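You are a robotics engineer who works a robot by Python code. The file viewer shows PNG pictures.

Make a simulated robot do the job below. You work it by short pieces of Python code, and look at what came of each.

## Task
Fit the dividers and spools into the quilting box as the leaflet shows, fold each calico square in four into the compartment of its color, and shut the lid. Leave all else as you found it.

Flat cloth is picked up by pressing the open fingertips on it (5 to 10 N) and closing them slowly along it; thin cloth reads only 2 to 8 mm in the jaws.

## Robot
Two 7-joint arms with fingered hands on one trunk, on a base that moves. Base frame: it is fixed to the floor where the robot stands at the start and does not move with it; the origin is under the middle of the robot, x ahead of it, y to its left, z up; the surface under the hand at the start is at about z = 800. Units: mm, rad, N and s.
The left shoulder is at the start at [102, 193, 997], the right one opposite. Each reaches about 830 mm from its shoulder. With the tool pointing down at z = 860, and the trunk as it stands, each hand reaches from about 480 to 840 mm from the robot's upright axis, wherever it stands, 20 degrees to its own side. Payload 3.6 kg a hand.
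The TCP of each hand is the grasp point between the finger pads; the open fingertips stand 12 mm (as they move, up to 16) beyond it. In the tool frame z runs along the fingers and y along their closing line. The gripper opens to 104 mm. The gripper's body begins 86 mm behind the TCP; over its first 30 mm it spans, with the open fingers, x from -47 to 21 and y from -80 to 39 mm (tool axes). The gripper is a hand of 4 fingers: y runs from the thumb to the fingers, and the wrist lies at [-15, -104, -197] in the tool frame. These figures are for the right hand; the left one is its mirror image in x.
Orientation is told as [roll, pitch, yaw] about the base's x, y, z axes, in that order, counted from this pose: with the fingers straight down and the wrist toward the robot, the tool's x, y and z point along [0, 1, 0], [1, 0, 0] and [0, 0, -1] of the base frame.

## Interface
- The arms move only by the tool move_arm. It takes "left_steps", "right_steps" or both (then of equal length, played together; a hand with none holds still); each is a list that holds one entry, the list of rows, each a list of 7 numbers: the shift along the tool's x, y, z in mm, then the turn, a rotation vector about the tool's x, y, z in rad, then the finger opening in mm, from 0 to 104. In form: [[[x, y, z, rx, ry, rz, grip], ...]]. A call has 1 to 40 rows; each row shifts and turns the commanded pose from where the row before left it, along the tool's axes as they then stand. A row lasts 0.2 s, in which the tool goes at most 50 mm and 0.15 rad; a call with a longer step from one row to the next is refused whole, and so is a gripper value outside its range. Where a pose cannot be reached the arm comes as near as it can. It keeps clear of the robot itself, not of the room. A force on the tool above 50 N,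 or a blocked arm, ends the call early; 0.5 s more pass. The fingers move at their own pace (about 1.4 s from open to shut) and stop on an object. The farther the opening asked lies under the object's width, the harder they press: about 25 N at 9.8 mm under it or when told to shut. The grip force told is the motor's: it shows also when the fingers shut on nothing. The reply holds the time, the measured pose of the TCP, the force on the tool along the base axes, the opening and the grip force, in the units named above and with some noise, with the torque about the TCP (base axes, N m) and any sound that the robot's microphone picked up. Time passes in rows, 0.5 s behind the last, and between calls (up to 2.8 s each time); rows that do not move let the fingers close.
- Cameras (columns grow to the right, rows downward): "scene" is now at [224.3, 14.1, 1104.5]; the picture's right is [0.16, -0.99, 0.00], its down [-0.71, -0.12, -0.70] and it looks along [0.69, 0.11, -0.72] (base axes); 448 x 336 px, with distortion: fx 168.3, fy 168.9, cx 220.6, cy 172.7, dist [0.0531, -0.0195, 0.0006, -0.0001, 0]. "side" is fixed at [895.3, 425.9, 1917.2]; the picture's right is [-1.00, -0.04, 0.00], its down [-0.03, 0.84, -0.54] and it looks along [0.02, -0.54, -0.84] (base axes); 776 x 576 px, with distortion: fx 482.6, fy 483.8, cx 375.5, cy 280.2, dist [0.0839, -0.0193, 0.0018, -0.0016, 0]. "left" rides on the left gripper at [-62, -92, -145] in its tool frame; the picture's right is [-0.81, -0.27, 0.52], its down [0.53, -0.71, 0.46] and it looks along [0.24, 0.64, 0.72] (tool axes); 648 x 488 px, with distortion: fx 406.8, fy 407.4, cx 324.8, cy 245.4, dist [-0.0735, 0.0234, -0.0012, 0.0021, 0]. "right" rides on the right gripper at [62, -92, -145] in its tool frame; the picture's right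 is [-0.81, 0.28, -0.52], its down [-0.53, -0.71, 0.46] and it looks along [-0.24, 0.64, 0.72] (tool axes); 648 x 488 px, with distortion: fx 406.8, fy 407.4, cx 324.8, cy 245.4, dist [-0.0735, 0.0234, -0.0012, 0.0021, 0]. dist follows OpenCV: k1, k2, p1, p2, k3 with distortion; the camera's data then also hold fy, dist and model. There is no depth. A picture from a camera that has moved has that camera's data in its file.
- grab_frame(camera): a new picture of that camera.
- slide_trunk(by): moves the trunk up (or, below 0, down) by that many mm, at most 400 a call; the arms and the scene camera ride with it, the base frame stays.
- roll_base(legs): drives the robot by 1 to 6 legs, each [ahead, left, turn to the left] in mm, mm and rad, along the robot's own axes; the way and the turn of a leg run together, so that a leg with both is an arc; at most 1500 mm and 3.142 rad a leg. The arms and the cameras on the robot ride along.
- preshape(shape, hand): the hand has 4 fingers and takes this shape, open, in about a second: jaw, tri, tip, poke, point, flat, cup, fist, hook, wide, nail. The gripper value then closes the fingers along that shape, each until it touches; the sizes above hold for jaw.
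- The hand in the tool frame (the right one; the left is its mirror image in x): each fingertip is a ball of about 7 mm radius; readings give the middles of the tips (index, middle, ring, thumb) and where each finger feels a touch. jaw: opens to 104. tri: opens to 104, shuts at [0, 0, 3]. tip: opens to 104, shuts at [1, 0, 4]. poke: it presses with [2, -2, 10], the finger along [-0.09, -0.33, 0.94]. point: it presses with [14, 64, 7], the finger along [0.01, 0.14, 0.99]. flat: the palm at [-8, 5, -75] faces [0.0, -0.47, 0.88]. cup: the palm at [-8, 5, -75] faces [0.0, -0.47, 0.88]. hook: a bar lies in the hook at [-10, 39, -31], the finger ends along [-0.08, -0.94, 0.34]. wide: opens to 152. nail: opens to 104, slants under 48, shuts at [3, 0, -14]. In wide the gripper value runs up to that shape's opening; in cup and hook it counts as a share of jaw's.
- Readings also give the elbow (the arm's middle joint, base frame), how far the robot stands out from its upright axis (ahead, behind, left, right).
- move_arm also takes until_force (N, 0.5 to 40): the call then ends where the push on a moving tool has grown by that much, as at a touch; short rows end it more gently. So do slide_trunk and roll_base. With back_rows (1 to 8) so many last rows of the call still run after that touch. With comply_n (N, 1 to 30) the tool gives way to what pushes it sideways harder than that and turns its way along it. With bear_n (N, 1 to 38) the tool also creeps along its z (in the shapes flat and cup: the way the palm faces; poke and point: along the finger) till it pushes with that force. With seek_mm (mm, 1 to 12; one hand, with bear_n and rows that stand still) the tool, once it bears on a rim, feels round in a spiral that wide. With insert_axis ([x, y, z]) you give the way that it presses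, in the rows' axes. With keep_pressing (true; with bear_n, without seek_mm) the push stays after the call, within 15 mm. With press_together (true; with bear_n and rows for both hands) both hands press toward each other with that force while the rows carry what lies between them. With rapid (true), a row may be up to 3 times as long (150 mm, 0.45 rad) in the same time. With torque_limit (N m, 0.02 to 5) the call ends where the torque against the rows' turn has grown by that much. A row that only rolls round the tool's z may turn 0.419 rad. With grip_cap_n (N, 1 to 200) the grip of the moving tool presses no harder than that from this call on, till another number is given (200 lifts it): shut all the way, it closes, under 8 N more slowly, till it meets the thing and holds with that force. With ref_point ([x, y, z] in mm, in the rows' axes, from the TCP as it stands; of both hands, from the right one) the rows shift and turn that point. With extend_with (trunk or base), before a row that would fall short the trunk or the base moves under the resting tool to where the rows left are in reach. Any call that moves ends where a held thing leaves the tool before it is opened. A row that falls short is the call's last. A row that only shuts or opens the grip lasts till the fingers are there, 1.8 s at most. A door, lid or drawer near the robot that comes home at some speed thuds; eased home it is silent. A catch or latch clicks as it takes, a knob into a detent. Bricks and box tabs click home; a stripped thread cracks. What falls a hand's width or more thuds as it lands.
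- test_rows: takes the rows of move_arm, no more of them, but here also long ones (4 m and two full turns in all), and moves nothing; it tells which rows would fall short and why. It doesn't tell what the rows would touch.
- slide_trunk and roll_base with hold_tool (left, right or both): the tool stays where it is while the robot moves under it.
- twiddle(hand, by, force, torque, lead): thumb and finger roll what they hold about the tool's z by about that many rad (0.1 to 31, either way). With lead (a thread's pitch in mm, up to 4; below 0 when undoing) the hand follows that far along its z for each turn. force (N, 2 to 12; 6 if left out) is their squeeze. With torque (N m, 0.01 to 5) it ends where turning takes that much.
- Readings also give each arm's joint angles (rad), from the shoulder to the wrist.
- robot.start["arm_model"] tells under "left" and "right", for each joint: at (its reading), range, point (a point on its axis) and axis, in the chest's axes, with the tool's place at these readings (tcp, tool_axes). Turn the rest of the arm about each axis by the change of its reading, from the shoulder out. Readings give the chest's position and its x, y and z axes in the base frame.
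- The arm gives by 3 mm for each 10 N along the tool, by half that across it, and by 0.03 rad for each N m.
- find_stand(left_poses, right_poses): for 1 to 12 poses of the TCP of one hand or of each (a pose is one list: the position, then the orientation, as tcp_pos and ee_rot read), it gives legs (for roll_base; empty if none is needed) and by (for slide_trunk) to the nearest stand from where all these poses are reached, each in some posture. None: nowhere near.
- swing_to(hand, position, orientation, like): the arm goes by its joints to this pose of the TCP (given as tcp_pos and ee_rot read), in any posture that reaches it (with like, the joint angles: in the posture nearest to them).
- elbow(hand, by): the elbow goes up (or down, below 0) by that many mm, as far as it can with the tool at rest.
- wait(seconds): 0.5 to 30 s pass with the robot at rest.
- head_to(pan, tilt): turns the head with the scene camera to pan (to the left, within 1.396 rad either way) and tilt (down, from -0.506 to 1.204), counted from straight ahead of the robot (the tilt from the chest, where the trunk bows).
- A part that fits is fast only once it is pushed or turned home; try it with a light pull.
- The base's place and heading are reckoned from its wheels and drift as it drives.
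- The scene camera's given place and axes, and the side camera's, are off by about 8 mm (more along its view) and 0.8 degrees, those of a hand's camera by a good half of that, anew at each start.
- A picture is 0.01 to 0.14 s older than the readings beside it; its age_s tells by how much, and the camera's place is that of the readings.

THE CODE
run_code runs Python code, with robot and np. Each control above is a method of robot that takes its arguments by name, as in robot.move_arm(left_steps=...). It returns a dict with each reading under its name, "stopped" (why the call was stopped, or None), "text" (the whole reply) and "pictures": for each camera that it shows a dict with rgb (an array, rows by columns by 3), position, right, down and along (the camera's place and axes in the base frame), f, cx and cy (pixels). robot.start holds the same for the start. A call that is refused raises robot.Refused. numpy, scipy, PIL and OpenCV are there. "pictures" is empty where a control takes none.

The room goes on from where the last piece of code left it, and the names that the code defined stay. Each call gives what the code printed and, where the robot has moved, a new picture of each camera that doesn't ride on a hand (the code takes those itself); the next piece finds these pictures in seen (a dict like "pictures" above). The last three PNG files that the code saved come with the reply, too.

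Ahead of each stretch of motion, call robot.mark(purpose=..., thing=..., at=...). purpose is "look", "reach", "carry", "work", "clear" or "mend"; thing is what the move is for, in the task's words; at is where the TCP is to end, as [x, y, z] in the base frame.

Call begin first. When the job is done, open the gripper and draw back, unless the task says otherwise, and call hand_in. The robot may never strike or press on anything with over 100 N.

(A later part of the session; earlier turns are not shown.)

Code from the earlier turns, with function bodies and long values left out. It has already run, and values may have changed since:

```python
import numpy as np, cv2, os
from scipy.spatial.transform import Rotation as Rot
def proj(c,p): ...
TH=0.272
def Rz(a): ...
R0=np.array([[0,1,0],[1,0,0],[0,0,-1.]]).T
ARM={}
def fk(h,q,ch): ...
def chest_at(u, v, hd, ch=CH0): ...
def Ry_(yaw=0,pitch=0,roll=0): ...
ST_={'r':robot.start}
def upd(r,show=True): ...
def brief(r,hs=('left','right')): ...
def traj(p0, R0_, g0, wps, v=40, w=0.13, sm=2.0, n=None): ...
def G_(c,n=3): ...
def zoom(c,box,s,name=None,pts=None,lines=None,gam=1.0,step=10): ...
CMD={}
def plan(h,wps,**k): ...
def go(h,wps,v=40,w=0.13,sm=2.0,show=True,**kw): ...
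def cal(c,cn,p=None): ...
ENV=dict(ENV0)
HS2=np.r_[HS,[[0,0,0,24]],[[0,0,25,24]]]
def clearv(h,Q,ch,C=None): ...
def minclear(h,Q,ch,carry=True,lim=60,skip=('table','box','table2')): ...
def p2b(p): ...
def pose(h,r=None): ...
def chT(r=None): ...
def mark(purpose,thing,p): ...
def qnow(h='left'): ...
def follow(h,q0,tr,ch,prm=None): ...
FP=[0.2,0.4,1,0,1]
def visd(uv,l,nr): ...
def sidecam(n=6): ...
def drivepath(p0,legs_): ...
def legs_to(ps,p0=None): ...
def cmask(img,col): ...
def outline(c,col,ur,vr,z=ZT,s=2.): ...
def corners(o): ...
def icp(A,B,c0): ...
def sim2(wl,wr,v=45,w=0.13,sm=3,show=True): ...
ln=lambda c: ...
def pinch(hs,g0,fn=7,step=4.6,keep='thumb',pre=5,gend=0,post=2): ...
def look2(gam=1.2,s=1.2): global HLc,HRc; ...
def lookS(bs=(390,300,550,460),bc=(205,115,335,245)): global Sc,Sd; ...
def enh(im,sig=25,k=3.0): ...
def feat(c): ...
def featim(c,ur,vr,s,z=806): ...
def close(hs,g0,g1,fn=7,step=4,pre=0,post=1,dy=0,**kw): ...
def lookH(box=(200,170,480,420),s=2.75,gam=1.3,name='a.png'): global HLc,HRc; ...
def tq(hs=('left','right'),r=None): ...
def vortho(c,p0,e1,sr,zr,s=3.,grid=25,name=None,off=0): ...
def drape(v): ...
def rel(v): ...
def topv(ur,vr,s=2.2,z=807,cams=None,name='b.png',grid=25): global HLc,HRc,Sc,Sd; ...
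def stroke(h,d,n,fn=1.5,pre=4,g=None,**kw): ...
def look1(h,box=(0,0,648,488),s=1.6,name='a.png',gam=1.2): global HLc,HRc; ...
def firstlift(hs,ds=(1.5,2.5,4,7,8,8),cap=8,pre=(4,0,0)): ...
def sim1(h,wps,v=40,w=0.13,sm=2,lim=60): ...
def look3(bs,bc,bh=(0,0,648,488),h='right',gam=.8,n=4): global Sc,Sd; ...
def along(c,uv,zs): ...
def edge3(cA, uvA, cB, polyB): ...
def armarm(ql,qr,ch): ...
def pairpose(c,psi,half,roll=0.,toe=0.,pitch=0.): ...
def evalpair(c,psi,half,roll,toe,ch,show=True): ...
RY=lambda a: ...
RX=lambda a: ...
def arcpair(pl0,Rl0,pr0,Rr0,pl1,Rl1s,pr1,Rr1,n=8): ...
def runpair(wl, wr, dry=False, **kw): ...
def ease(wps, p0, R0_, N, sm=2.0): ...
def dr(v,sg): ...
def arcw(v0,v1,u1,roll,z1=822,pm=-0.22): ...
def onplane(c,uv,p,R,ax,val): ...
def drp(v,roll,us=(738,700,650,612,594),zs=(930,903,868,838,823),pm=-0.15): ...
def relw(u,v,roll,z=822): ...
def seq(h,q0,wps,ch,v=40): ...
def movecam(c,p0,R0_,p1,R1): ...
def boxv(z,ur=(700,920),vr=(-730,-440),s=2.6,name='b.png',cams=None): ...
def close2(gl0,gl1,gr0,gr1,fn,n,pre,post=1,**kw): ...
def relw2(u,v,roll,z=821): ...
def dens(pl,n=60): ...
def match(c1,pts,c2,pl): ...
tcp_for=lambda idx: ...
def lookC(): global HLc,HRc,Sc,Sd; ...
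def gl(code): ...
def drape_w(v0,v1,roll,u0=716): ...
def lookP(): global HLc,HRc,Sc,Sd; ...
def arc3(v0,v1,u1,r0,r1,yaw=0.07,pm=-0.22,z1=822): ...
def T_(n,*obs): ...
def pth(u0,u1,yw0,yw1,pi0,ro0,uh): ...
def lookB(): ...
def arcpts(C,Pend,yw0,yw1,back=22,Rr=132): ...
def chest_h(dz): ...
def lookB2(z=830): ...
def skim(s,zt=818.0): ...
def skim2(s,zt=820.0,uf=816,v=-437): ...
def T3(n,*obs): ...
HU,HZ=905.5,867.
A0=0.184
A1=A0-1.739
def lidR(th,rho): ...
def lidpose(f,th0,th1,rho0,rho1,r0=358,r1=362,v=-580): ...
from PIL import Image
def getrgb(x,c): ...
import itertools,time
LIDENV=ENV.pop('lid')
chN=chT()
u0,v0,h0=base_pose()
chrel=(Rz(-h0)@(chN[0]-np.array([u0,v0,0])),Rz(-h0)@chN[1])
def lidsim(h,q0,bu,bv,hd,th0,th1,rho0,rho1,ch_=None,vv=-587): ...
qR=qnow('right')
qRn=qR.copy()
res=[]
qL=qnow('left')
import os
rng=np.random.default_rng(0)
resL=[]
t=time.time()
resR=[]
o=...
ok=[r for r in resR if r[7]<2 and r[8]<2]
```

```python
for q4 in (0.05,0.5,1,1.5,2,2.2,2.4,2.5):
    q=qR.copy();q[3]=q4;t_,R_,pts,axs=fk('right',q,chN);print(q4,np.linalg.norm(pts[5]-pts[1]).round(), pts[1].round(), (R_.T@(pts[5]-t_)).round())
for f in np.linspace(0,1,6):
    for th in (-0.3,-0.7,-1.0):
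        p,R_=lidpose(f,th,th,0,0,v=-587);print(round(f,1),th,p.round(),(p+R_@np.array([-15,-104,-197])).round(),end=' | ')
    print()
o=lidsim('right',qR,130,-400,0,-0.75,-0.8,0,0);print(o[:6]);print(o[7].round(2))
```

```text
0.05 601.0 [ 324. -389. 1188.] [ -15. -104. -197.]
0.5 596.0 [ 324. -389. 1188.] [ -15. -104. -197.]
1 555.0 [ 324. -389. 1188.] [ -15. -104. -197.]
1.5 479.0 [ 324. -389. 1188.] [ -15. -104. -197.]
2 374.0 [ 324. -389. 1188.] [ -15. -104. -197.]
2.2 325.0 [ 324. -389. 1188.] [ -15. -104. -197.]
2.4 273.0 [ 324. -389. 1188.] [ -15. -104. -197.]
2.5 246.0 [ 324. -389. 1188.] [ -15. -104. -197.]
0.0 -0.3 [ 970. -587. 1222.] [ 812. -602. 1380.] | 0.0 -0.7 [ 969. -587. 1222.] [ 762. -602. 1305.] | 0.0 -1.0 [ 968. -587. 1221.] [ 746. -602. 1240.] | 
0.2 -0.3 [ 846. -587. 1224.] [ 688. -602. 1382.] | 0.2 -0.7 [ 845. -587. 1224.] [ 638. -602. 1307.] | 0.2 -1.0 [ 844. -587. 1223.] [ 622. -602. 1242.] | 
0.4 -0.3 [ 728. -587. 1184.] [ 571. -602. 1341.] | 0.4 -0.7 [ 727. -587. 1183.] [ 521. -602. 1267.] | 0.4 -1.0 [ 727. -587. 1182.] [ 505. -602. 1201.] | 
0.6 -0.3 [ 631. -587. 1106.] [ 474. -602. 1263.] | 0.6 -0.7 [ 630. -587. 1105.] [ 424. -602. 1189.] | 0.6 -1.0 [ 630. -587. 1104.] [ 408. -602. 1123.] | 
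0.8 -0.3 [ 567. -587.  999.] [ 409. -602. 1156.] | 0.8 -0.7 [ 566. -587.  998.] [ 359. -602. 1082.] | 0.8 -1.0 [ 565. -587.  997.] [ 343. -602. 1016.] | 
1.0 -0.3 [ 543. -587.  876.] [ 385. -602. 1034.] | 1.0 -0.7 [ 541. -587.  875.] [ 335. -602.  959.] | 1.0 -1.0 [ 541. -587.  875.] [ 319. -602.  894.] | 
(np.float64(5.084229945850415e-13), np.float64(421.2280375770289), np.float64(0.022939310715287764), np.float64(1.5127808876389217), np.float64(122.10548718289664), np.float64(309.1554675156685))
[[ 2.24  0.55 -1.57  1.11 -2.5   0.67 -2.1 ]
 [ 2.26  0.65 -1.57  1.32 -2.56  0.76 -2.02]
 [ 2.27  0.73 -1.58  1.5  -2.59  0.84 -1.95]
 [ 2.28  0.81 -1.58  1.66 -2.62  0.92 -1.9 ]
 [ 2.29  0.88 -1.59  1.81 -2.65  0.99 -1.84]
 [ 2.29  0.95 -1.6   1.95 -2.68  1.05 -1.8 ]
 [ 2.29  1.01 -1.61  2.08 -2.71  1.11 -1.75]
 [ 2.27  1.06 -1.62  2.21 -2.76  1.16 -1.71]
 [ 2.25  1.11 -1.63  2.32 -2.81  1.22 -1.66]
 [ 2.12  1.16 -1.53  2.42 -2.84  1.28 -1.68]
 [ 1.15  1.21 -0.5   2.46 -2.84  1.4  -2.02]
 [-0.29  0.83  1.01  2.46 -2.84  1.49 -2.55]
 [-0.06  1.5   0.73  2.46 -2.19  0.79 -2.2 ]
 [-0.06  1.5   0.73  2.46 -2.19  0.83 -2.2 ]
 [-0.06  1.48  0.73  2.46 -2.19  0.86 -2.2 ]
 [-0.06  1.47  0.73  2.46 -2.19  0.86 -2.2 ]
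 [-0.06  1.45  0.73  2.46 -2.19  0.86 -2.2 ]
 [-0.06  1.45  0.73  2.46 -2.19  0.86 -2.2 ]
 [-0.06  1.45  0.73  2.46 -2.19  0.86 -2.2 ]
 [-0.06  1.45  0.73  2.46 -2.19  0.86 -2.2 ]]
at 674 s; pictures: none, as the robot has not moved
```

```python
def lp(a,th,rho,r_=360,v=-587):
    R_=lidR(th,rho);return (np.array([HU+r_*np.sin(a),v,HZ+r_*np.cos(a)])-R_[:,2]*3.5,R_)
def lidsim2(h,q0,bu,bv,hd,s,th0,th1,rho0,rho1,ch_=None,vv=-587,sv=0):
    ch=chest_at(bu,bv,hd,ch_ or chrel)
    p0,R_=lp(A0,th0,rho0,v=vv);pre=p0+[-10,0,50]
    pa,Ra=fk(h,q0,ch)[:2]
    t1=traj(pa,Ra,0,[(pre,R_,0),(p0,R_,0)],v=60,w=.2,sm=1);t1+=t1[-1:]*2
    Q1,e1=follow(h,q0,t1,ch)
    ch2=chest_at(bu-s,bv,hd,ch_ or chrel);a1=np.arcsin(np.sin(A0)-s/360)
    t2=[(*lp(a1+(A1-a1)*f,th0+(th1-th0)*f,rho0+(rho1-rho0)*f,v=vv),0) for f in np.linspace(0,1,21)]
    Q2,e2=follow(h,Q1[-1],t2,ch2)
    m=ARM[h];mg=np.minimum(Q2-m['lo'],m['hi']-Q2).min();dq=np.abs(np.diff(Q2,axis=0)).max()
    d=clearv(h,Q2,ch2)
    return e1,e2,mg,dq,d['self'].min(),d['table'][:,11:].min(),Q1,Q2
for br,q0 in (('flip',qR),('nat',qRn)):
  for bu,bv in ((255,-196),(230,-300),(200,-400)):
    for th0,th1,r0_,r1_ in ((-0.5,-0.8,0,0),(-0.5,-1.0,-0.3,-0.3),(-0.5,-0.8,0,0.3)):
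        o=lidsim2('right',q0,bu,bv,0,170,th0,th1,r0_,r1_);print(br,bu,bv,th0,th1,r0_,r1_,np.round(o[:6],2),o[7][0].round(1),o[7][10].round(1),o[7][-1].round(1))
```

```text
flip 255 -196 -0.5 -0.8 0 0 [  0.01  74.96   0.     0.29 244.36 234.05] [ 2.4  1.  -1.7  1.2 -1.8  0.7 -2.8] [ 2.3  1.7 -1.8  2.2 -2.6  0.5 -2.1] [ 2.8  2.3 -2.5  2.2 -2.9  0.2 -2.5]
flip 255 -196 -0.5 -1.0 -0.3 -0.3 [  0.   198.38   0.02   2.28 212.28 274.97] [ 2.4  0.9 -1.6  1.3 -2.2  0.9 -2.6] [ 2.1  1.6 -1.6  2.3 -2.8  1.  -2. ] [ 1.8  1.7 -1.6  2.2 -2.8  0.6 -1.9]
flip 255 -196 -0.5 -0.8 0 0.3 [  0.01  42.09   0.03   0.16 272.37 193.44] [ 2.4  1.  -1.7  1.2 -1.8  0.7 -2.8] [ 2.3  1.7 -1.8  2.1 -2.3  0.4 -2.3] [ 2.4  1.9 -2.5  1.9 -2.4 -0.4 -2.5]
flip 230 -300 -0.5 -0.8 0 0 [  0.     8.31   0.     1.22 128.62 168.45] [ 2.3  0.8 -1.6  1.3 -2.   0.8 -2.5] [ 2.   1.4 -1.6  2.3 -2.8  0.9 -1.8] [ 0.1  0.4  0.2  2.1 -2.9  0.3 -3. ]
flip 230 -300 -0.5 -1.0 -0.3 -0.3 [  0.   157.31   0.     0.8  154.31 195.88] [ 2.4  0.7 -1.6  1.3 -2.3  1.  -2.4] [ 2.6  1.3 -2.1  2.4 -2.8  1.3 -1.7] [ 2.1  0.6 -2.3  2.2 -2.8  1.9 -1. ]
flip 230 -300 -0.5 -0.8 0 0.3 [  0.     5.87   0.04   1.24 225.76 154.67] [ 2.3  0.8 -1.6  1.3 -2.   0.8 -2.5] [ 2.   1.5 -1.6  2.2 -2.8  0.6 -1.8] [ 0.   0.8  0.1  2.  -2.6  0.  -2.7]
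flip 200 -400 -0.5 -0.8 0 0 [  0.   187.91   0.04   0.86 132.76 289.56] [ 2.3  0.6 -1.6  1.1 -2.1  0.9 -2.4] [ 2.2  1.1 -1.7  2.2 -2.8  1.1 -1.6] [ 1.4  0.9 -0.9  2.3 -2.8  1.6 -2.1]
flip 200 -400 -0.5 -1.0 -0.3 -0.3 [  0.    56.15   0.01   0.25 130.8  156.95] [ 2.4  0.4 -1.7  1.1 -2.3  1.1 -2.3] [ 2.7  0.6 -2.5  2.2 -2.8  1.5 -1.1] [ 2.1  0.2 -2.5  2.  -2.8  2.  -0.8]
flip 200 -400 -0.5 -0.8 0 0.3 [  0.     2.53   0.     0.99 148.79 154.67] [ 2.3  0.6 -1.6  1.1 -2.1  0.9 -2.4] [ 2.   1.2 -1.6  2.2 -2.9  1.  -1.6] [ 0.2  0.4 -0.1  2.1 -2.8  0.3 -2.9]
nat 255 -196 -0.5 -0.8 0 0 [  0.     0.84   0.07   0.23 275.49 167.94] [ 2.3  1.  -1.5  1.2  1.3 -0.8  0.3] [ 2.1  1.7 -1.7  2.2  0.5 -0.5  1.1] [ 1.8  1.6 -2.3  2.  -1.2 -0.9  2.6]
nat 255 -196 -0.5 -1.0 -0.3 -0.3 [  0.     0.01   0.15   0.16 249.93 147.83] [ 2.4  0.9 -1.6  1.3  0.9 -0.9  0.6] [ 2.1  1.6 -1.8  2.3  0.  -0.9  1.3] [ 1.5  1.3 -2.2  2.  -1.1 -1.5  2.3]
nat 255 -196 -0.5 -0.8 0 0.3 [  0.     2.81   0.01   1.16 275.49 154.69] [ 2.3  1.  -1.5  1.2  1.3 -0.8  0.3] [ 2.1  1.7 -1.7  2.1  0.8 -0.3  0.9] [ 1.8  1.6 -2.3  1.8  1.5  0.8  0.1]
nat 230 -300 -0.5 -0.8 0 0 [  0.     0.     0.13   0.15 221.87 167.91] [ 2.3  0.8 -1.6  1.3  1.1 -0.8  0.6] [ 2.1  1.4 -1.6  2.3  0.3 -0.9  1.4] [ 1.5  1.3 -2.   2.1 -0.9 -1.1  2.2]
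nat 230 -300 -0.5 -1.0 -0.3 -0.3 [  0.     0.01   0.09   0.16 185.68 147.82] [ 2.4  0.7 -1.6  1.3  0.8 -1.   0.8] [ 2.1  1.3 -1.8  2.4  0.  -1.3  1.4] [ 1.5  1.1 -2.1  2.1 -0.9 -1.7  2.1]
nat 230 -300 -0.5 -0.8 0 0.3 [  0.     0.     0.22   0.22 240.72 154.65] [ 2.3  0.8 -1.6  1.3  1.1 -0.8  0.6] [ 2.   1.5 -1.6  2.2  0.4 -0.6  1.4] [ 1.5  1.4 -2.   2.  -1.3 -0.9  2.8]
nat 200 -400 -0.5 -0.8 0 0 [  0.     0.     0.15   0.17 172.11 167.91] [ 2.3  0.6 -1.6  1.1  1.  -0.9  0.8] [ 2.1  1.1 -1.7  2.2  0.3 -1.2  1.5] [ 1.5  1.  -1.9  2.1 -0.7 -1.3  2. ]
nat 200 -400 -0.5 -1.0 -0.3 -0.3 [  0.     0.07   0.19   0.18 149.75 147.8 ] [ 2.4  0.4 -1.7  1.1  0.8 -1.1  0.9] [ 2.2  0.9 -1.9  2.2  0.1 -1.6  1.5] [ 1.4  0.8 -1.9  2.  -0.8 -1.8  1.9]
nat 200 -400 -0.5 -0.8 0 0.3 [  0.     0.     0.19   0.17 192.08 154.64] [ 2.3  0.6 -1.6  1.1  1.  -0.9  0.8] [ 2.   1.2 -1.6  2.2  0.3 -0.9  1.5] [ 1.4  1.2 -1.8  2.1 -1.  -0.9  2.4]
at 674 s; pictures: none, as the robot has not moved
```

```python
def lidsim3(h,q0,ch,ths,rhos,vv=-587,n=21):
    p0,R_=lp(A0,ths[0],rhos[0],v=vv);pa,Ra=fk(h,q0,ch)[:2]
    t1=traj(pa,Ra,0,[(p0,R_,0)],v=120,w=.2,sm=1);t1+=t1[-1:]*2
    Q1,e1=follow(h,q0,t1,ch)
    fs=np.linspace(0,1,n);th=np.polyval(np.polyfit([0,.5,1],ths,2),fs);rh=np.polyval(np.polyfit([0,.5,1],rhos,2),fs)
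    t2=[(*lp(A0+(A1-A0)*f,a,b,v=vv),0) for f,a,b in zip(fs,th,rh)]
    Q2,e2=follow(h,Q1[-1],t2,ch)
    m=ARM[h];mg=np.minimum(Q2-m['lo'],m['hi']-Q2).min();dq=np.abs(np.diff(Q2,axis=0)).max()
    return e1,e2,mg,dq,Q2
t=time.time();res3=[]
while time.time()-t<60:
    ths=[rng.uniform(-0.6,-0.3),rng.uniform(-1.0,-0.3),rng.uniform(-1.3,-0.9)];rhos=[rng.uniform(-0.4,0.2),rng.uniform(-0.3,0.4),rng.uniform(-0.5,0.2)]
    o=lidsim3('right',qRn,chN,ths,rhos,vv=-600);res3.append((np.round(ths,2),np.round(rhos,2),np.round(o[:4],2),o[4][-1].round(1)))
ok=[r for r in res3 if r[2][1]<2];print(len(res3),len(ok))
for r_ in sorted(ok,key=lambda r:r[2][3])[:12]: print(r_)
print('with step back')
for s in (150,170,200):
  for th0,th1,r0_,r1_ in ((-0.4,-1.0,-0.2,-0.3),(-0.4,-1.1,-0.2,-0.2),(-0.3,-1.1,-0.25,-0.25),(-0.4,-1.1,0,-0.3),(-0.4,-1.2,-0.15,-0.15),(-0.4,-1.1,0,0)):
    o=lidsim2('right',qRn,u0,v0,h0,s,th0,th1,r0_,r1_);print(s,th0,th1,r0_,r1_,np.round(o[:6],2),o[7][0].round(1),o[7][10].round(1),o[7][-1].round(1))
```

```text
404 7
(array([-0.38, -0.87, -0.93]), array([-0.39,  0.1 ,  0.17]), array([0.01, 0.7 , 0.12, 0.34]), array([ 1.4,  1.7, -2.4,  2. ,  1.4,  1.4, -0.2]))
(array([-0.32, -0.62, -1.04]), array([-0.06,  0.06, -0.11]), array([0.04, 0.28, 0.02, 0.56]), array([ 1.2,  1.5, -2.4,  2. ,  1.6,  1.8, -0.5]))
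(array([-0.51, -0.82, -1.19]), array([-0.27,  0.1 , -0.17]), array([0.01, 0.35, 0.02, 0.7 ]), array([ 1. ,  1.4, -2.2,  1.9,  1.6,  2. , -0.6]))
(array([-0.46, -0.7 , -1.08]), array([-0.14, -0.02,  0.07]), array([0.01, 1.15, 0.01, 0.72]), array([ 1.2,  1.6, -2.3,  1.9,  1.5,  1.7, -0.3]))
(array([-0.57, -0.48, -1.15]), array([-0.3 ,  0.04, -0.11]), array([0.01, 0.61, 0.02, 0.74]), array([ 1.1,  1.5, -2.3,  1.9,  1.6,  1.9, -0.5]))
(array([-0.57, -0.73, -1.18]), array([ 0.06,  0.09, -0.24]), array([0.02, 1.27, 0.02, 0.81]), array([ 0.7,  1.4, -1.8,  2. ,  1.6,  1.9, -0.7]))
(array([-0.34, -0.91, -1.  ]), array([ 0.12,  0.01, -0.17]), array([0.07, 1.12, 0.  , 1.23]), array([ 1.2,  1.6, -2.3,  2.1, -1.5, -1.7,  2.5]))
with step back
150 -0.4 -1.0 -0.2 -0.3 [  0.     0.05   0.1    0.2  248.08 147.83] [ 2.4  0.9 -1.6  1.2  1.2 -1.   0.4] [ 2.2  1.7 -1.8  2.3  0.2 -0.9  1.2] [ 1.5  1.4 -2.2  2.  -1.1 -1.5  2.3]
150 -0.4 -1.1 -0.2 -0.2 [  0.     0.1    0.13   0.22 256.61 143.61] [ 2.4  0.9 -1.6  1.2  1.2 -1.   0.4] [ 2.2  1.7 -1.8  2.3  0.1 -0.8  1.3] [ 1.4  1.3 -2.2  1.9 -1.2 -1.6  2.5]
150 -0.3 -1.1 -0.25 -0.25 [  0.01   0.08   0.11   0.22 242.31 142.12] [ 2.4  0.8 -1.6  1.1  1.2 -1.1  0.3] [ 2.2  1.7 -1.8  2.3  0.2 -0.9  1.2] [ 1.4  1.3 -2.2  1.9 -1.2 -1.6  2.4]
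150 -0.4 -1.1 0 -0.3 [  0.01   0.1    0.14   0.23 262.63 140.13] [ 2.4  0.9 -1.5  1.1  1.4 -0.9  0.2] [ 2.2  1.7 -1.8  2.3  0.2 -0.7  1.3] [ 1.4  1.3 -2.2  2.  -1.1 -1.7  2.4]
150 -0.4 -1.2 -0.15 -0.15 [  0.     0.16   0.16   0.24 259.54 137.09] [ 2.4  0.9 -1.6  1.2  1.2 -0.9  0.3] [ 2.2  1.8 -1.8  2.3  0.  -0.7  1.4] [ 1.4  1.3 -2.2  1.8 -1.3 -1.7  2.6]
150 -0.4 -1.1 0 0 [  0.01   0.65   0.05   0.44 262.63 144.64] [ 2.4  0.9 -1.5  1.1  1.4 -0.9  0.2] [ 2.2  1.8 -1.8  2.2  0.3 -0.5  1.3] [ 1.5  1.4 -2.2  1.8 -1.4 -1.4  2.7]
170 -0.4 -1.0 -0.2 -0.3 [  0.     0.01   0.16   0.18 256.41 147.83] [ 2.4  0.9 -1.6  1.2  1.2 -1.   0.4] [ 2.1  1.6 -1.8  2.3  0.2 -0.9  1.3] [ 1.5  1.3 -2.2  2.  -1.1 -1.5  2.3]
170 -0.4 -1.1 -0.2 -0.2 [  0.     0.02   0.19   0.21 259.85 143.61] [ 2.4  0.9 -1.6  1.2  1.2 -1.   0.4] [ 2.1  1.7 -1.8  2.3  0.1 -0.8  1.4] [ 1.5  1.3 -2.2  1.9 -1.2 -1.5  2.5]
170 -0.3 -1.1 -0.25 -0.25 [  0.01   0.02   0.17   0.21 244.24 142.12] [ 2.4  0.8 -1.6  1.1  1.2 -1.   0.3] [ 2.2  1.6 -1.8  2.3  0.2 -0.9  1.3] [ 1.5  1.3 -2.2  1.9 -1.1 -1.6  2.4]
170 -0.4 -1.1 0 -0.3 [  0.01   0.02   0.19   0.22 264.41 140.13] [ 2.4  0.9 -1.5  1.1  1.4 -0.9  0.2] [ 2.1  1.7 -1.8  2.3  0.1 -0.7  1.4] [ 1.5  1.3 -2.2  1.9 -1.1 -1.6  2.4]
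170 -0.4 -1.2 -0.15 -0.15 [  0.     0.03   0.21   0.23 261.23 137.09] [ 2.4  0.9 -1.6  1.2  1.2 -0.9  0.3] [ 2.1  1.7 -1.8  2.3 -0.  -0.7  1.5] [ 1.4  1.3 -2.2  1.8 -1.3 -1.6  2.6]
170 -0.4 -1.1 0 0 [  0.01   0.63   0.1    0.27 264.41 144.64] [ 2.4  0.9 -1.5  1.1  1.4 -0.9  0.2] [ 2.2  1.7 -1.8  2.2  0.2 -0.5  1.4] [ 1.5  1.4 -2.2  1.8 -1.4 -1.4  2.7]
200 -0.4 -1.0 -0.2 -0.3 [  0.     0.     0.24   0.17 262.93 147.83] [ 2.4  0.9 -1.6  1.2  1.1 -0.9  0.4] [ 2.1  1.6 -1.7  2.2  0.1 -0.8  1.3] [ 1.6  1.3 -2.2  1.9 -1.  -1.5  2.3]
200 -0.4 -1.1 -0.2 -0.2 [  0.     0.     0.27   0.19 262.93 143.61] [ 2.4  0.9 -1.6  1.2  1.1 -0.9  0.4] [ 2.1  1.6 -1.7  2.2  0.  -0.8  1.4] [ 1.5  1.3 -2.2  1.8 -1.1 -1.5  2.5]
200 -0.3 -1.1 -0.25 -0.25 [  0.01   0.01   0.25   0.19 247.81 142.12] [ 2.4  0.8 -1.6  1.1  1.2 -1.   0.3] [ 2.1  1.6 -1.8  2.2  0.1 -0.8  1.3] [ 1.5  1.2 -2.2  1.8 -1.1 -1.5  2.4]
200 -0.4 -1.1 0 -0.3 [  0.01   0.     0.28   0.2  267.7  140.13] [ 2.3  0.9 -1.5  1.1  1.4 -0.9  0.2] [ 2.   1.6 -1.7  2.2  0.  -0.7  1.4] [ 1.5  1.2 -2.2  1.9 -1.1 -1.6  2.4]
200 -0.4 -1.2 -0.15 -0.15 [  0.     0.01   0.3    0.22 264.35 137.09] [ 2.4  0.9 -1.6  1.2  1.2 -0.9  0.4] [ 2.   1.6 -1.8  2.2 -0.1 -0.7  1.6] [ 1.5  1.2 -2.2  1.7 -1.2 -1.6  2.6]
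200 -0.4 -1.1 0 0 [  0.01   0.02   0.26   0.28 267.7  144.64] [ 2.3  0.9 -1.5  1.1  1.4 -0.9  0.2] [ 2.1  1.7 -1.7  2.1  0.1 -0.5  1.5] [ 1.5  1.3 -2.2  1.8 -1.3 -1.4  2.7]
at 674 s; pictures: none, as the robot has not moved
```

```python
ENV['lid']=LIDENV
TH0,TH1,RHO=-0.4,-1.1,-0.2
pg,Rg=lp(A0,TH0,RHO,r_=360,v=-580);print(pg.round(),Rg.round(2))
def qat(p,R,q0,ch):
    pa,Ra=fk('right',q0,ch)[:2];t1=traj(pa,Ra,0,[(p,R,0)],v=40,w=.1,sm=1);t1+=t1[-1:]*3
    return follow('right',q0,t1,ch)[0][-1]
for start in (None,[740,-470,1010]):
  qs=qR if start is None else qat(np.array(start,float),Ry_(0,-0.1,0),qR,chN)
  for end in ([900,-578,1290],[850,-570,1280],[780,-560,1230]):
    qe=qat(np.array(end,float),Rg,qRn,chN)
    Q=np.array([qs+(qe-qs)*f for f in np.linspace(0,1,41)])
    P=np.array([fk('right',q,chN)[0] for q in Q]);a,b=P[0],P[-1];d=(b-a)/np.linalg.norm(b-a)
    dev=np.linalg.norm((P-a)-np.outer((P-a)@d,d),axis=1).max()
    print(start,end,qe.round(2),minclear('right',Q,chN,False,120,skip=()),'dev',round(dev),'zmin',P[:,2].min().round(),'umax',P[:,0].max().round())
print(P[::4].round())
print(HS2)
```

```text
[ 970. -579. 1224.] [[ 0.08  0.92  0.38]
 [ 0.98  0.   -0.2 ]
 [-0.18  0.39 -0.9 ]]
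None [900, -578, 1290] [ 2.55  1.01 -1.53  1.39  1.18 -1.19  0.38] {'table': (94, 0, 9), 'box': (32, 0, 9), 'lid': (55, 17, 0), 'marg': 0.42} dev 218 zmin 924.0 umax 957.0
None [850, -570, 1280] [ 2.56  1.15 -1.5   1.65  1.16 -1.27  0.48] {'table': (94, 0, 9), 'box': (32, 0, 9), 'lid': (86, 17, 0), 'marg': 0.4} dev 225 zmin 924.0 umax 919.0
None [780, -560, 1230] [ 2.53  1.37 -1.49  2.03  1.13 -1.32  0.63] {'table': (94, 0, 9), 'box': (32, 0, 9), 'lid': (104, 0, 1), 'marg': 0.44} dev 235 zmin 924.0 umax 865.0
[740, -470, 1010] [900, -578, 1290] [ 2.55  1.01 -1.53  1.39  1.18 -1.19  0.38] {'box': (118, 0, 9), 'lid': (75, 40, 9), 'marg': 0.25} dev 226 zmin 1010.0 umax 937.0
[740, -470, 1010] [850, -570, 1280] [ 2.56  1.15 -1.5   1.65  1.16 -1.27  0.48] {'box': (118, 0, 9), 'lid': (104, 38, 9), 'marg': 0.25} dev 232 zmin 1010.0 umax 897.0
[740, -470, 1010] [780, -560, 1230] [ 2.53  1.37 -1.49  2.03  1.13 -1.32  0.63] {'box': (118, 0, 9), 'marg': 0.25} dev 243 zmin 1010.0 umax 840.0
[[ 740. -470. 1010.]
 [ 732. -387. 1048.]
 [ 731. -328. 1124.]
 [ 741. -309. 1220.]
 [ 762. -332. 1311.]
 [ 791. -389. 1374.]
 [ 819. -459. 1396.]
 [ 837. -523. 1379.]
 [ 839. -563. 1334.]
 [ 820. -574. 1279.]
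 [ 780. -560. 1230.]]
[[   0.   28.  -20.   19.]
 [  12.   22.  -62.   34.]
 [  12.   -5.  -88.   36.]
 [  12.  -38. -118.   38.]
 [  15.  -68. -155.   42.]
 [   0.  -35.  -22.   13.]
 [  -5.  -45.  -60.   22.]
 [ -62.  -92. -145.   28.]
 [ -35.  -90. -165.   15.]
 [   0.    0.    0.   24.]
 [   0.    0.   25.   24.]]
at 674 s; pictures: none, as the robot has not moved
```

```python
pS=np.array([735,-470,1045.]);pE=np.array([800,-568,1285.])
wps=[([755,-456,975],None,44),(pS,Ry_(0,-0.1,0),44)]
sim1('right',wps)
mark('reach','lid',pg)
r=go('right',wps,v=40)
qe=qat(pE,Rg,qRn,chT());print(qe.round(2))
Rb=Rz(TH)@Rg;eb=Rot.from_matrix(Rb@R0.T).as_euler('xyz');print(eb,p2b(pE))
try:
    r=robot.swing_to(hand='right',position=[float(x) for x in p2b(pE)],orientation=[float(x) for x in eb],like=[float(x) for x in qe])
    upd(r,False);CMD.clear();brief(r,('right',));print(r['text'])
except robot.Refused as e: print('refused',e)
```

```text
right 6 rows {'marg': 0.24} err 0.0 [ 2.27  1.39 -1.67  2.28 -2.05  1.19 -2.15] arm-arm 269 | every row is in reach
t 675.9 stopped: None
  right [ 734.1 -471.6 1043.2] [ 0.002 -0.094 -0.005] F [-0.2  0.9 -1.1] M [-0.02  0.01 -0.02] w 43.9 gf 0.0 q [ 2.26  1.39 -1.67  2.27 -2.05  1.19 -2.15]
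  | right joints allow a turn about the tool's z of: [5.411, -0.524]
  | stops so far: 1
[ 2.57  1.25 -1.42  1.83  1.18 -1.38  0.51]
[-0.2   -0.4    0.282] [ 913.9   -338.624 1285.   ]
t 680.2 stopped: None
  right [ 800.5 -567.5 1284.3] [-0.198 -0.401 -0.003] F [-0.2  0.4  0.2] M [ 0.   -0.02  0.  ] w 43.9 gf 0.0 q [ 2.6   1.25 -1.44  1.82  1.19 -1.38  0.52]
  | stops so far: 1
t: 680.2
left_tcp_pos: [675.4, 337.8, 1068.0]
left_ee_rot: [-0.202, -0.096, 0.486]
left_ft_force: [0.5, 0.4, 0.6]
left_wrist_torque: [0.0, -0.03, 0.01]
left_width: 50.0
left_finger_force: 0.0
left_shape: jaw
left_fingertips: [[-5.6, 32.0, 4.3], [10.8, 31.7, 3.5], [27.4, 33.0, 0.6], [0.6, -33.2, 2.5]]
left_joint angles: [2.124, 1.489, -1.457, 2.053, 1.26, -1.093, 0.895]
left_elbow: [262.2, 382.3, 1193.9]
right_tcp_pos: [914.2, -338.0, 1284.3]
right_ee_rot: [-0.198, -0.401, 0.279]
right_ft_force: [-0.3, 0.3, 0.2]
right_wrist_torque: [0.01, -0.02, 0.0]
right_width: 43.9
right_finger_force: 0.0
right_shape: jaw
right_fingertips: [[6.3, 29.3, 4.0], [-10.8, 29.0, 3.6], [-26.7, 29.5, 0.8], [-0.1, -30.9, 4.3]]
right_joint angles: [2.599, 1.246, -1.443, 1.822, 1.192, -1.379, 0.518]
right_elbow: [590.8, -542.5, 1257.2]
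trunk travel left (down, up): [-420.0, 116.0]
robot x, y, heading: [286.9, -133.2, 0.289]
stands out: [588.0, 260.0, 566.0, 545.0]
chest position: [336.0, -119.8, 1197.0]
chest axes: [[0.8573, 0.2547, -0.4475], [-0.2848, 0.9586, -0.0001], [0.4289, 0.1275, 0.8943]]
head pan, tilt: [0.161, 0.798]
stops so far: 1
at 680 s; pictures: scene, side
```

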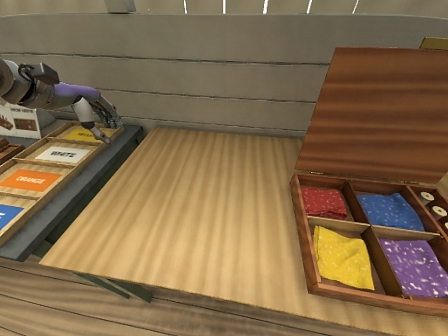

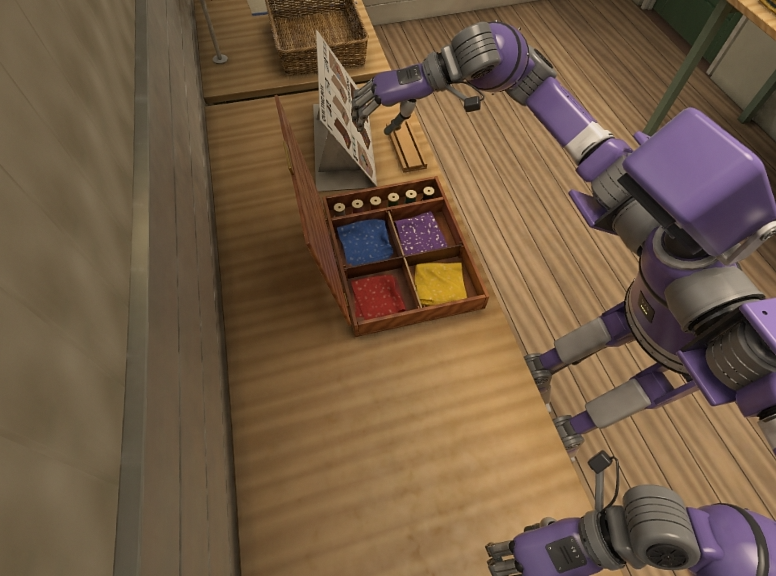

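```python
a=robot.grab_frame(camera='right');Image.fromarray(getrgb(a,'right')).resize((1296,976),Image.LANCZOS).save('s1.png')
ims=np.mean([getrgb(robot.grab_frame(camera='side'),'side') for _ in range(6)],0).astype(np.uint8)
Image.fromarray(ims[160:350,300:510]).resize((1260,1140),Image.LANCZOS).save('s2.png')
```

```text
at 680 s; pictures: s1.png, s2.png
```

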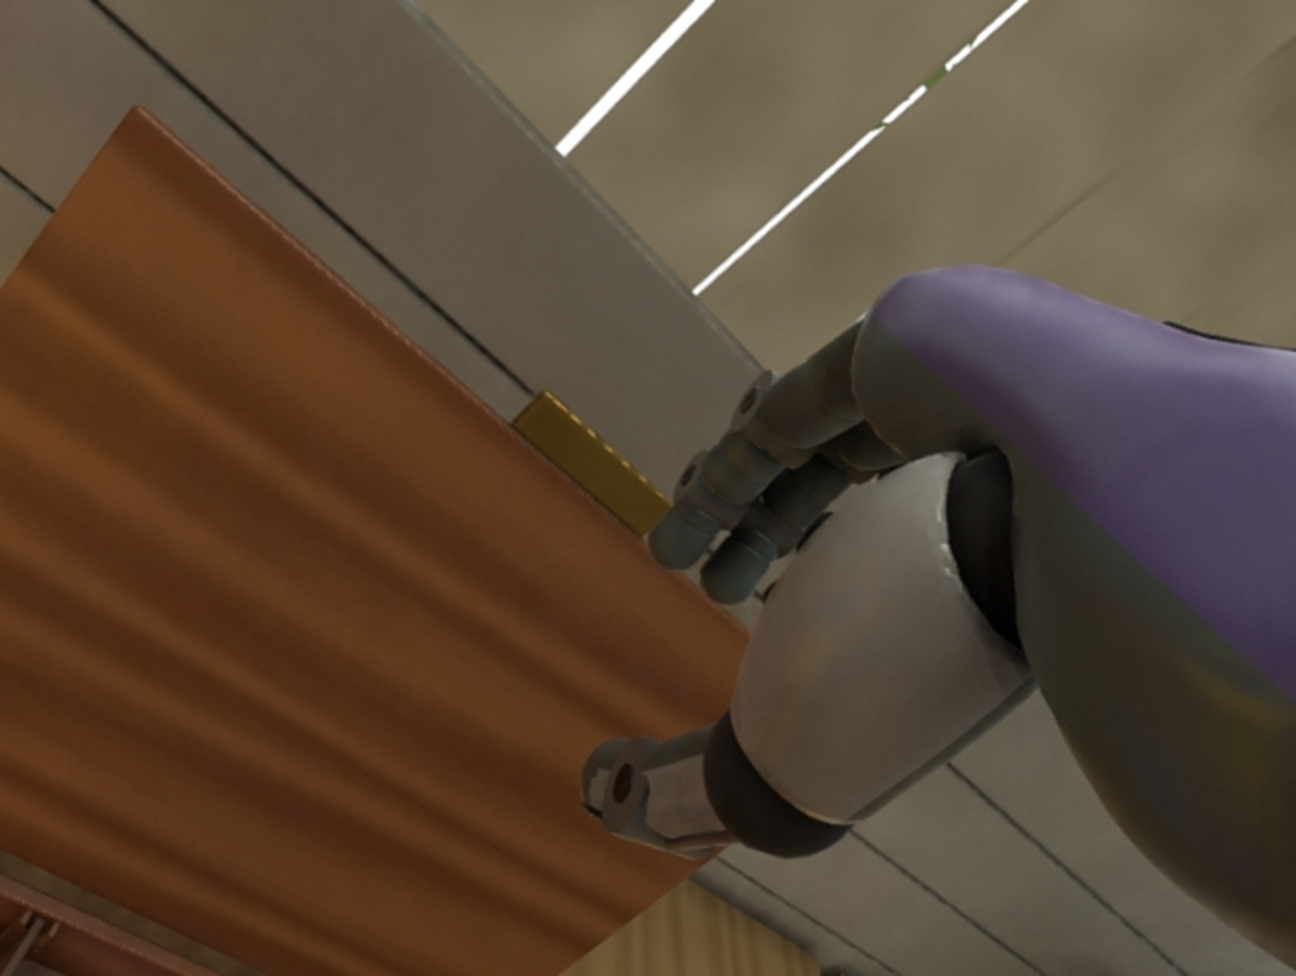

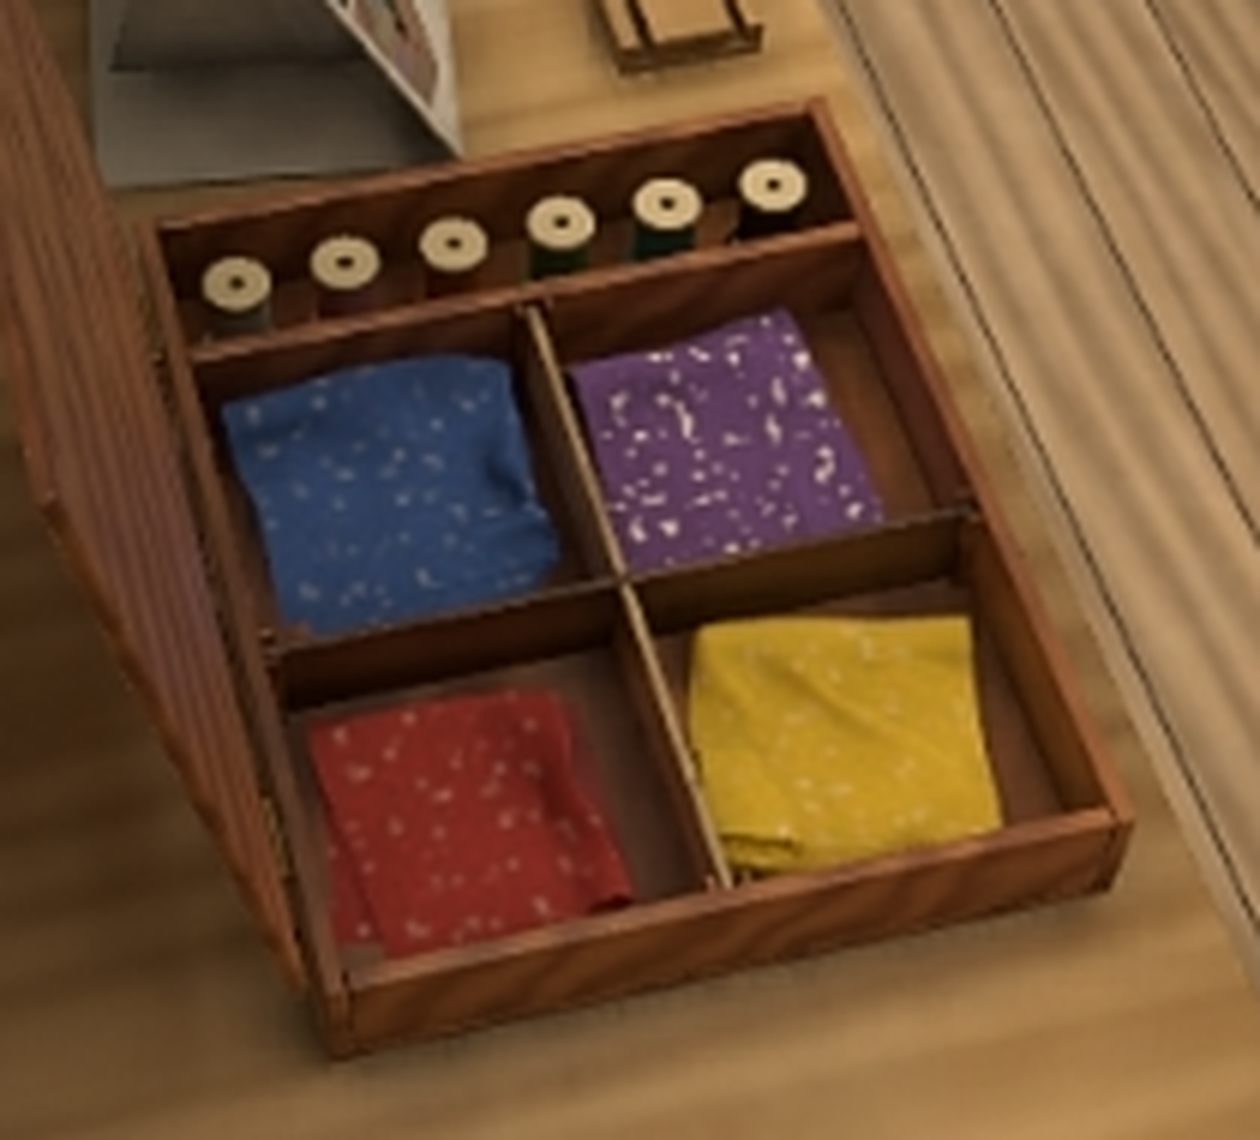

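```python
def lidpt(a,r_,v,n=0): return np.array([HU+r_*np.sin(a)+n*np.cos(a),v,HZ+r_*np.cos(a)-n*np.sin(a)])
def lidlines(c,a):
    L=[[lidpt(a,357,-547,-2),lidpt(a,378,-547,-2),lidpt(a,378,-627,-2),lidpt(a,357,-627,-2)],[lidpt(a,378,-547,2),lidpt(a,378,-627,2)],[lidpt(a,250,-372,-4),lidpt(a,357,-372,-4),lidpt(a,357,-806,-4),lidpt(a,250,-806,-4)]]
    return [proj(c,np.concatenate([np.linspace(l[i],l[i+1],8) for i in range(len(l)-1)])) for l in L]
def tipsT(h='right'):
    p,R=pose(h);return p+np.array(ST_['r'][h+'_fingertips'])@R.T
cA=cal(G_('right',3),'right')
zoom(cA,(40,30,400,330),3.5,'s1.png',lines=lidlines(cA,A0),pts=proj(cA,tipsT()),step=20,gam=0.7)
cs=sidecam();zoom(cs,(260,60,440,260),6,'s2.png',lines=lidlines(cs,A0),pts=proj(cs,tipsT()),step=20,gam=0.8)
cc=cal(G_('scene',3),'scene');zoom(cc,(320,10,448,110),8,'s3.png',lines=lidlines(cc,A0),step=20,gam=0.8)
print(tipsT().round(1))
```

```text
[[ 829.5 -562.2 1291. ]
 [ 827.7 -578.9 1294.3]
 [ 825.8 -593.9 1299.9]
 [ 773.6 -568.3 1268.4]]
at 680 s; pictures: s1.png, s2.png, s3.png
```

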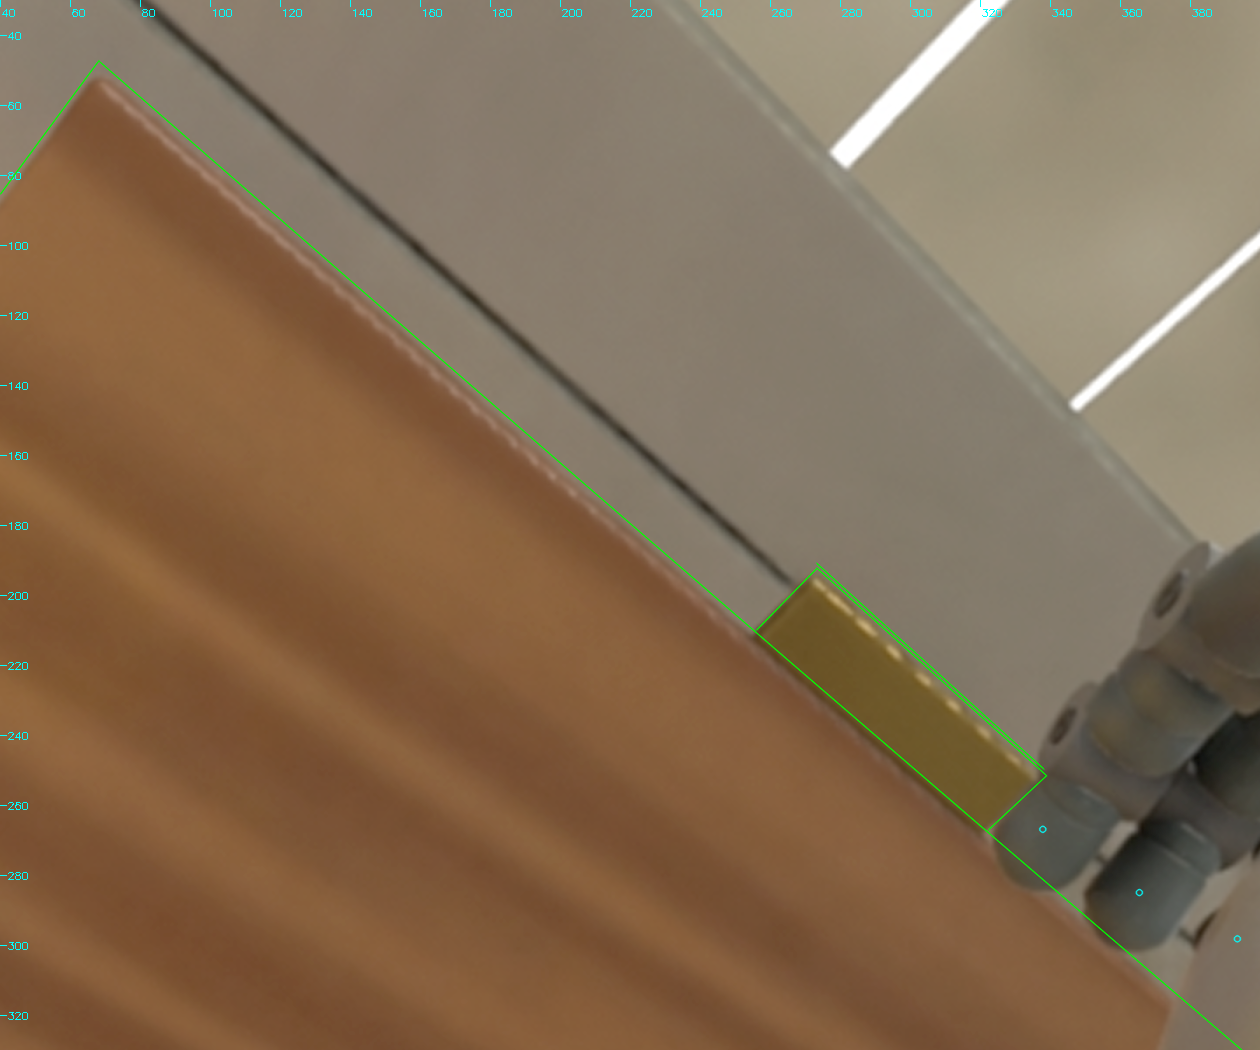

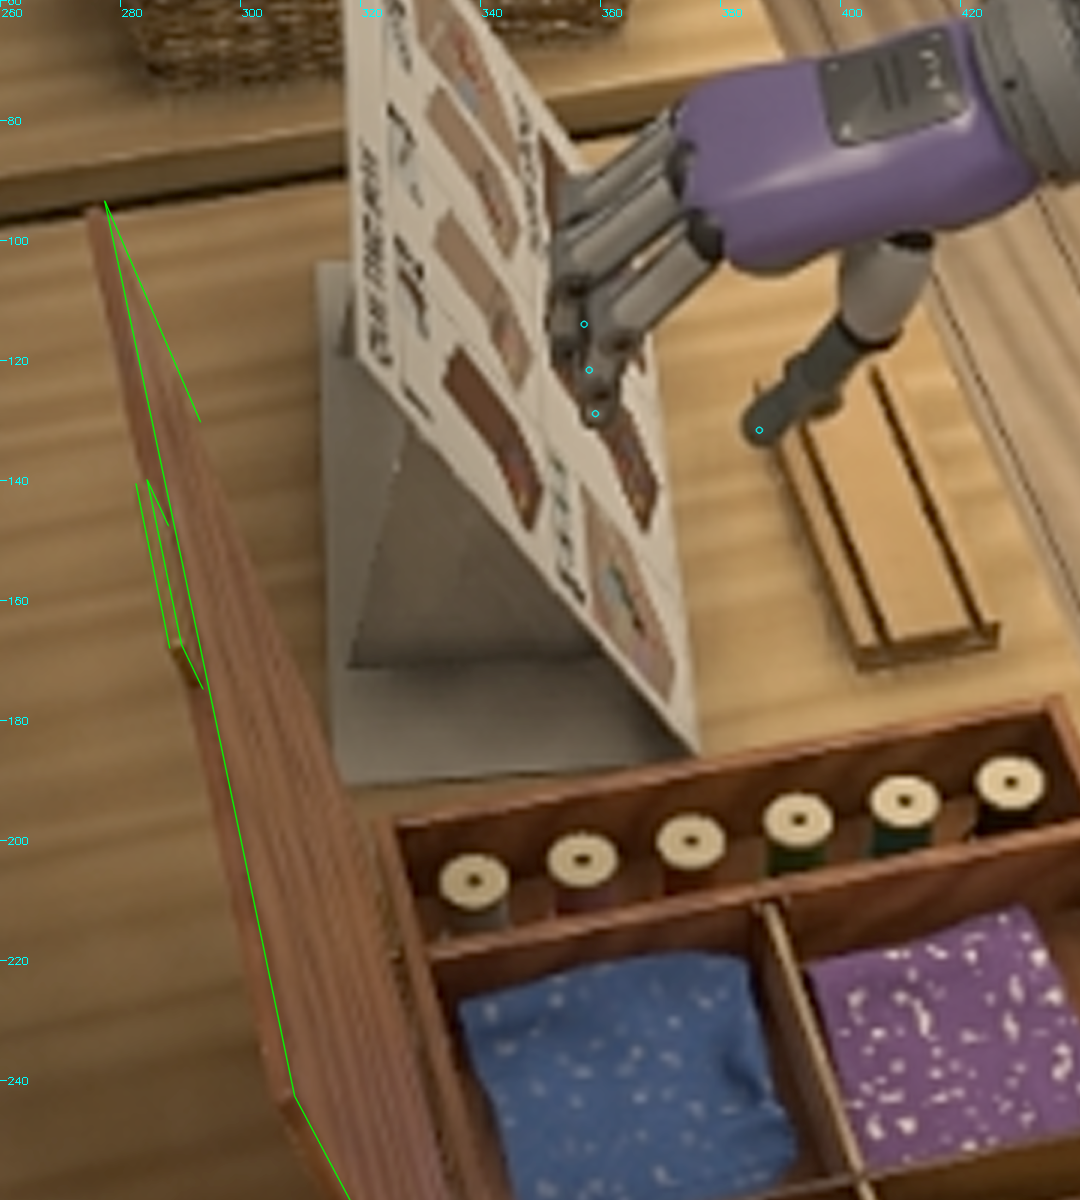

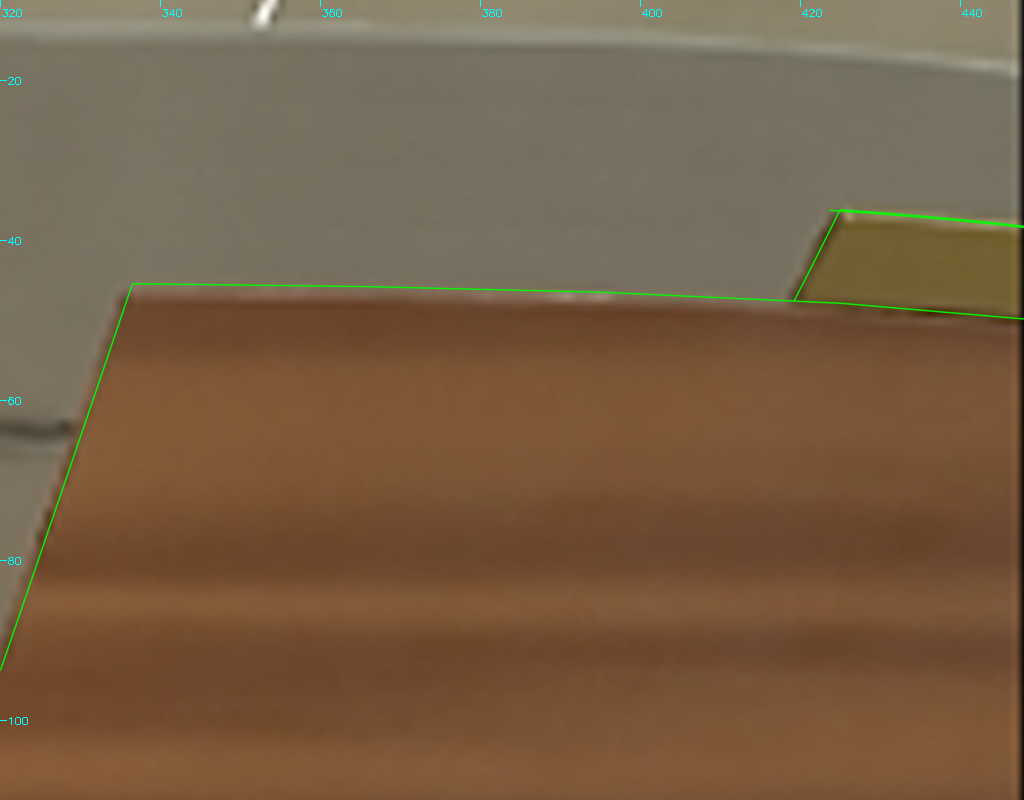

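```python
def tipsL(g): return np.array([[6.3,7.3+g/2,4],[-11,7.2+g/2,3.6],[-26.7,7.6+g/2,0.8],[0,-8-g/2,3]])
def cage(p,R,g,a):
    T=p+tipsL(g)@R.T-[HU,0,HZ];n=np.array([np.cos(a),0,-np.sin(a)]);e=np.array([np.sin(a),0,np.cos(a)])
    return (T@n).round(1),(T@e).round(1),T[:,1].round()
pg=np.array([969.,-579,1218]);
for g in (56,30,20,16): print(g,cage(pg,Rg,g,A0))
wps=[([955,-578,1266],Rg,56,45),([973,-579,1250],Rg,56,20),([970,-579,1226],Rg,46,12),(pg,Rg,36,6)]
ENV.pop('lid');sim1('right',wps,sm=1.5);ENV['lid']=LIDENV
rows,tr=plan('right',wps,v=40,sm=1.5)
for p,R,g in tr: print(p.round(),round(g),cage(p,R,g,A0)[:2])
```

```text
56 (array([ 30.5,  28.3,  25.4, -30.2]), array([371.8, 375. , 380.1, 334.4]), array([-574., -590., -605., -580.]))
30 (array([ 19.7,  17.5,  14.6, -19.4]), array([364.7, 367.8, 372.9, 341.6]), array([-574., -590., -605., -580.]))
20 (array([ 15.5,  13.3,  10.4, -15.2]), array([361.9, 365.1, 370.2, 344.3]), array([-574., -590., -605., -580.]))
16 (array([ 13.8,  11.6,   8.7, -13.5]), array([360.8, 364. , 369.1, 345.4]), array([-574., -590., -605., -580.]))
right 10 rows {'marg': 0.4} err 0.0 [ 2.35  0.9  -1.52  1.21  1.11 -0.99  0.37] arm-arm 269 | every row is in reach
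[ 814. -568. 1283.] 45 (array([-137.8, -140. , -142.9, -189.4]), array([404.1, 407.3, 412.3, 372.7]))
[ 852. -571. 1278.] 48 (array([ -98.9, -101.1, -104. , -152.9]), array([407.4, 410.6, 415.6, 374.4]))
[ 895. -574. 1273.] 51 (array([ -54.8,  -57. ,  -59.9, -111.6]), array([411.2, 414.3, 419.4, 376.3]))
[ 936. -577. 1268.] 54 (array([-12.2, -14.4, -17.3, -71.6]), array([414.2, 417.3, 422.4, 377.6]))
[ 963. -578. 1259.] 56 (array([ 16.7,  14.5,  11.6, -44. ]), array([410.5, 413.6, 418.8, 373.1]))
[ 971. -579. 1247.] 54 (array([ 26.7,  24.5,  21.6, -32.4]), array([399.8, 403. , 408.1, 363.4]))
[ 971. -579. 1235.] 50 (array([ 26.9,  24.7,  21.8, -28.6]), array([387.3, 390.5, 395.6, 353.3]))
[ 970. -579. 1226.] 44 (array([ 25.2,  23. ,  20.1, -25.8]), array([376.2, 379.4, 384.5, 345.2]))
[ 969. -579. 1220.] 38 (array([ 23. ,  20.8,  17.9, -23. ]), array([368.9, 372. , 377.1, 341.1]))
[ 969. -579. 1218.] 36 (array([ 22.2,  20. ,  17.1, -21.9]), array([366.3, 369.5, 374.6, 339.9]))
at 680 s; pictures: scene, side
```

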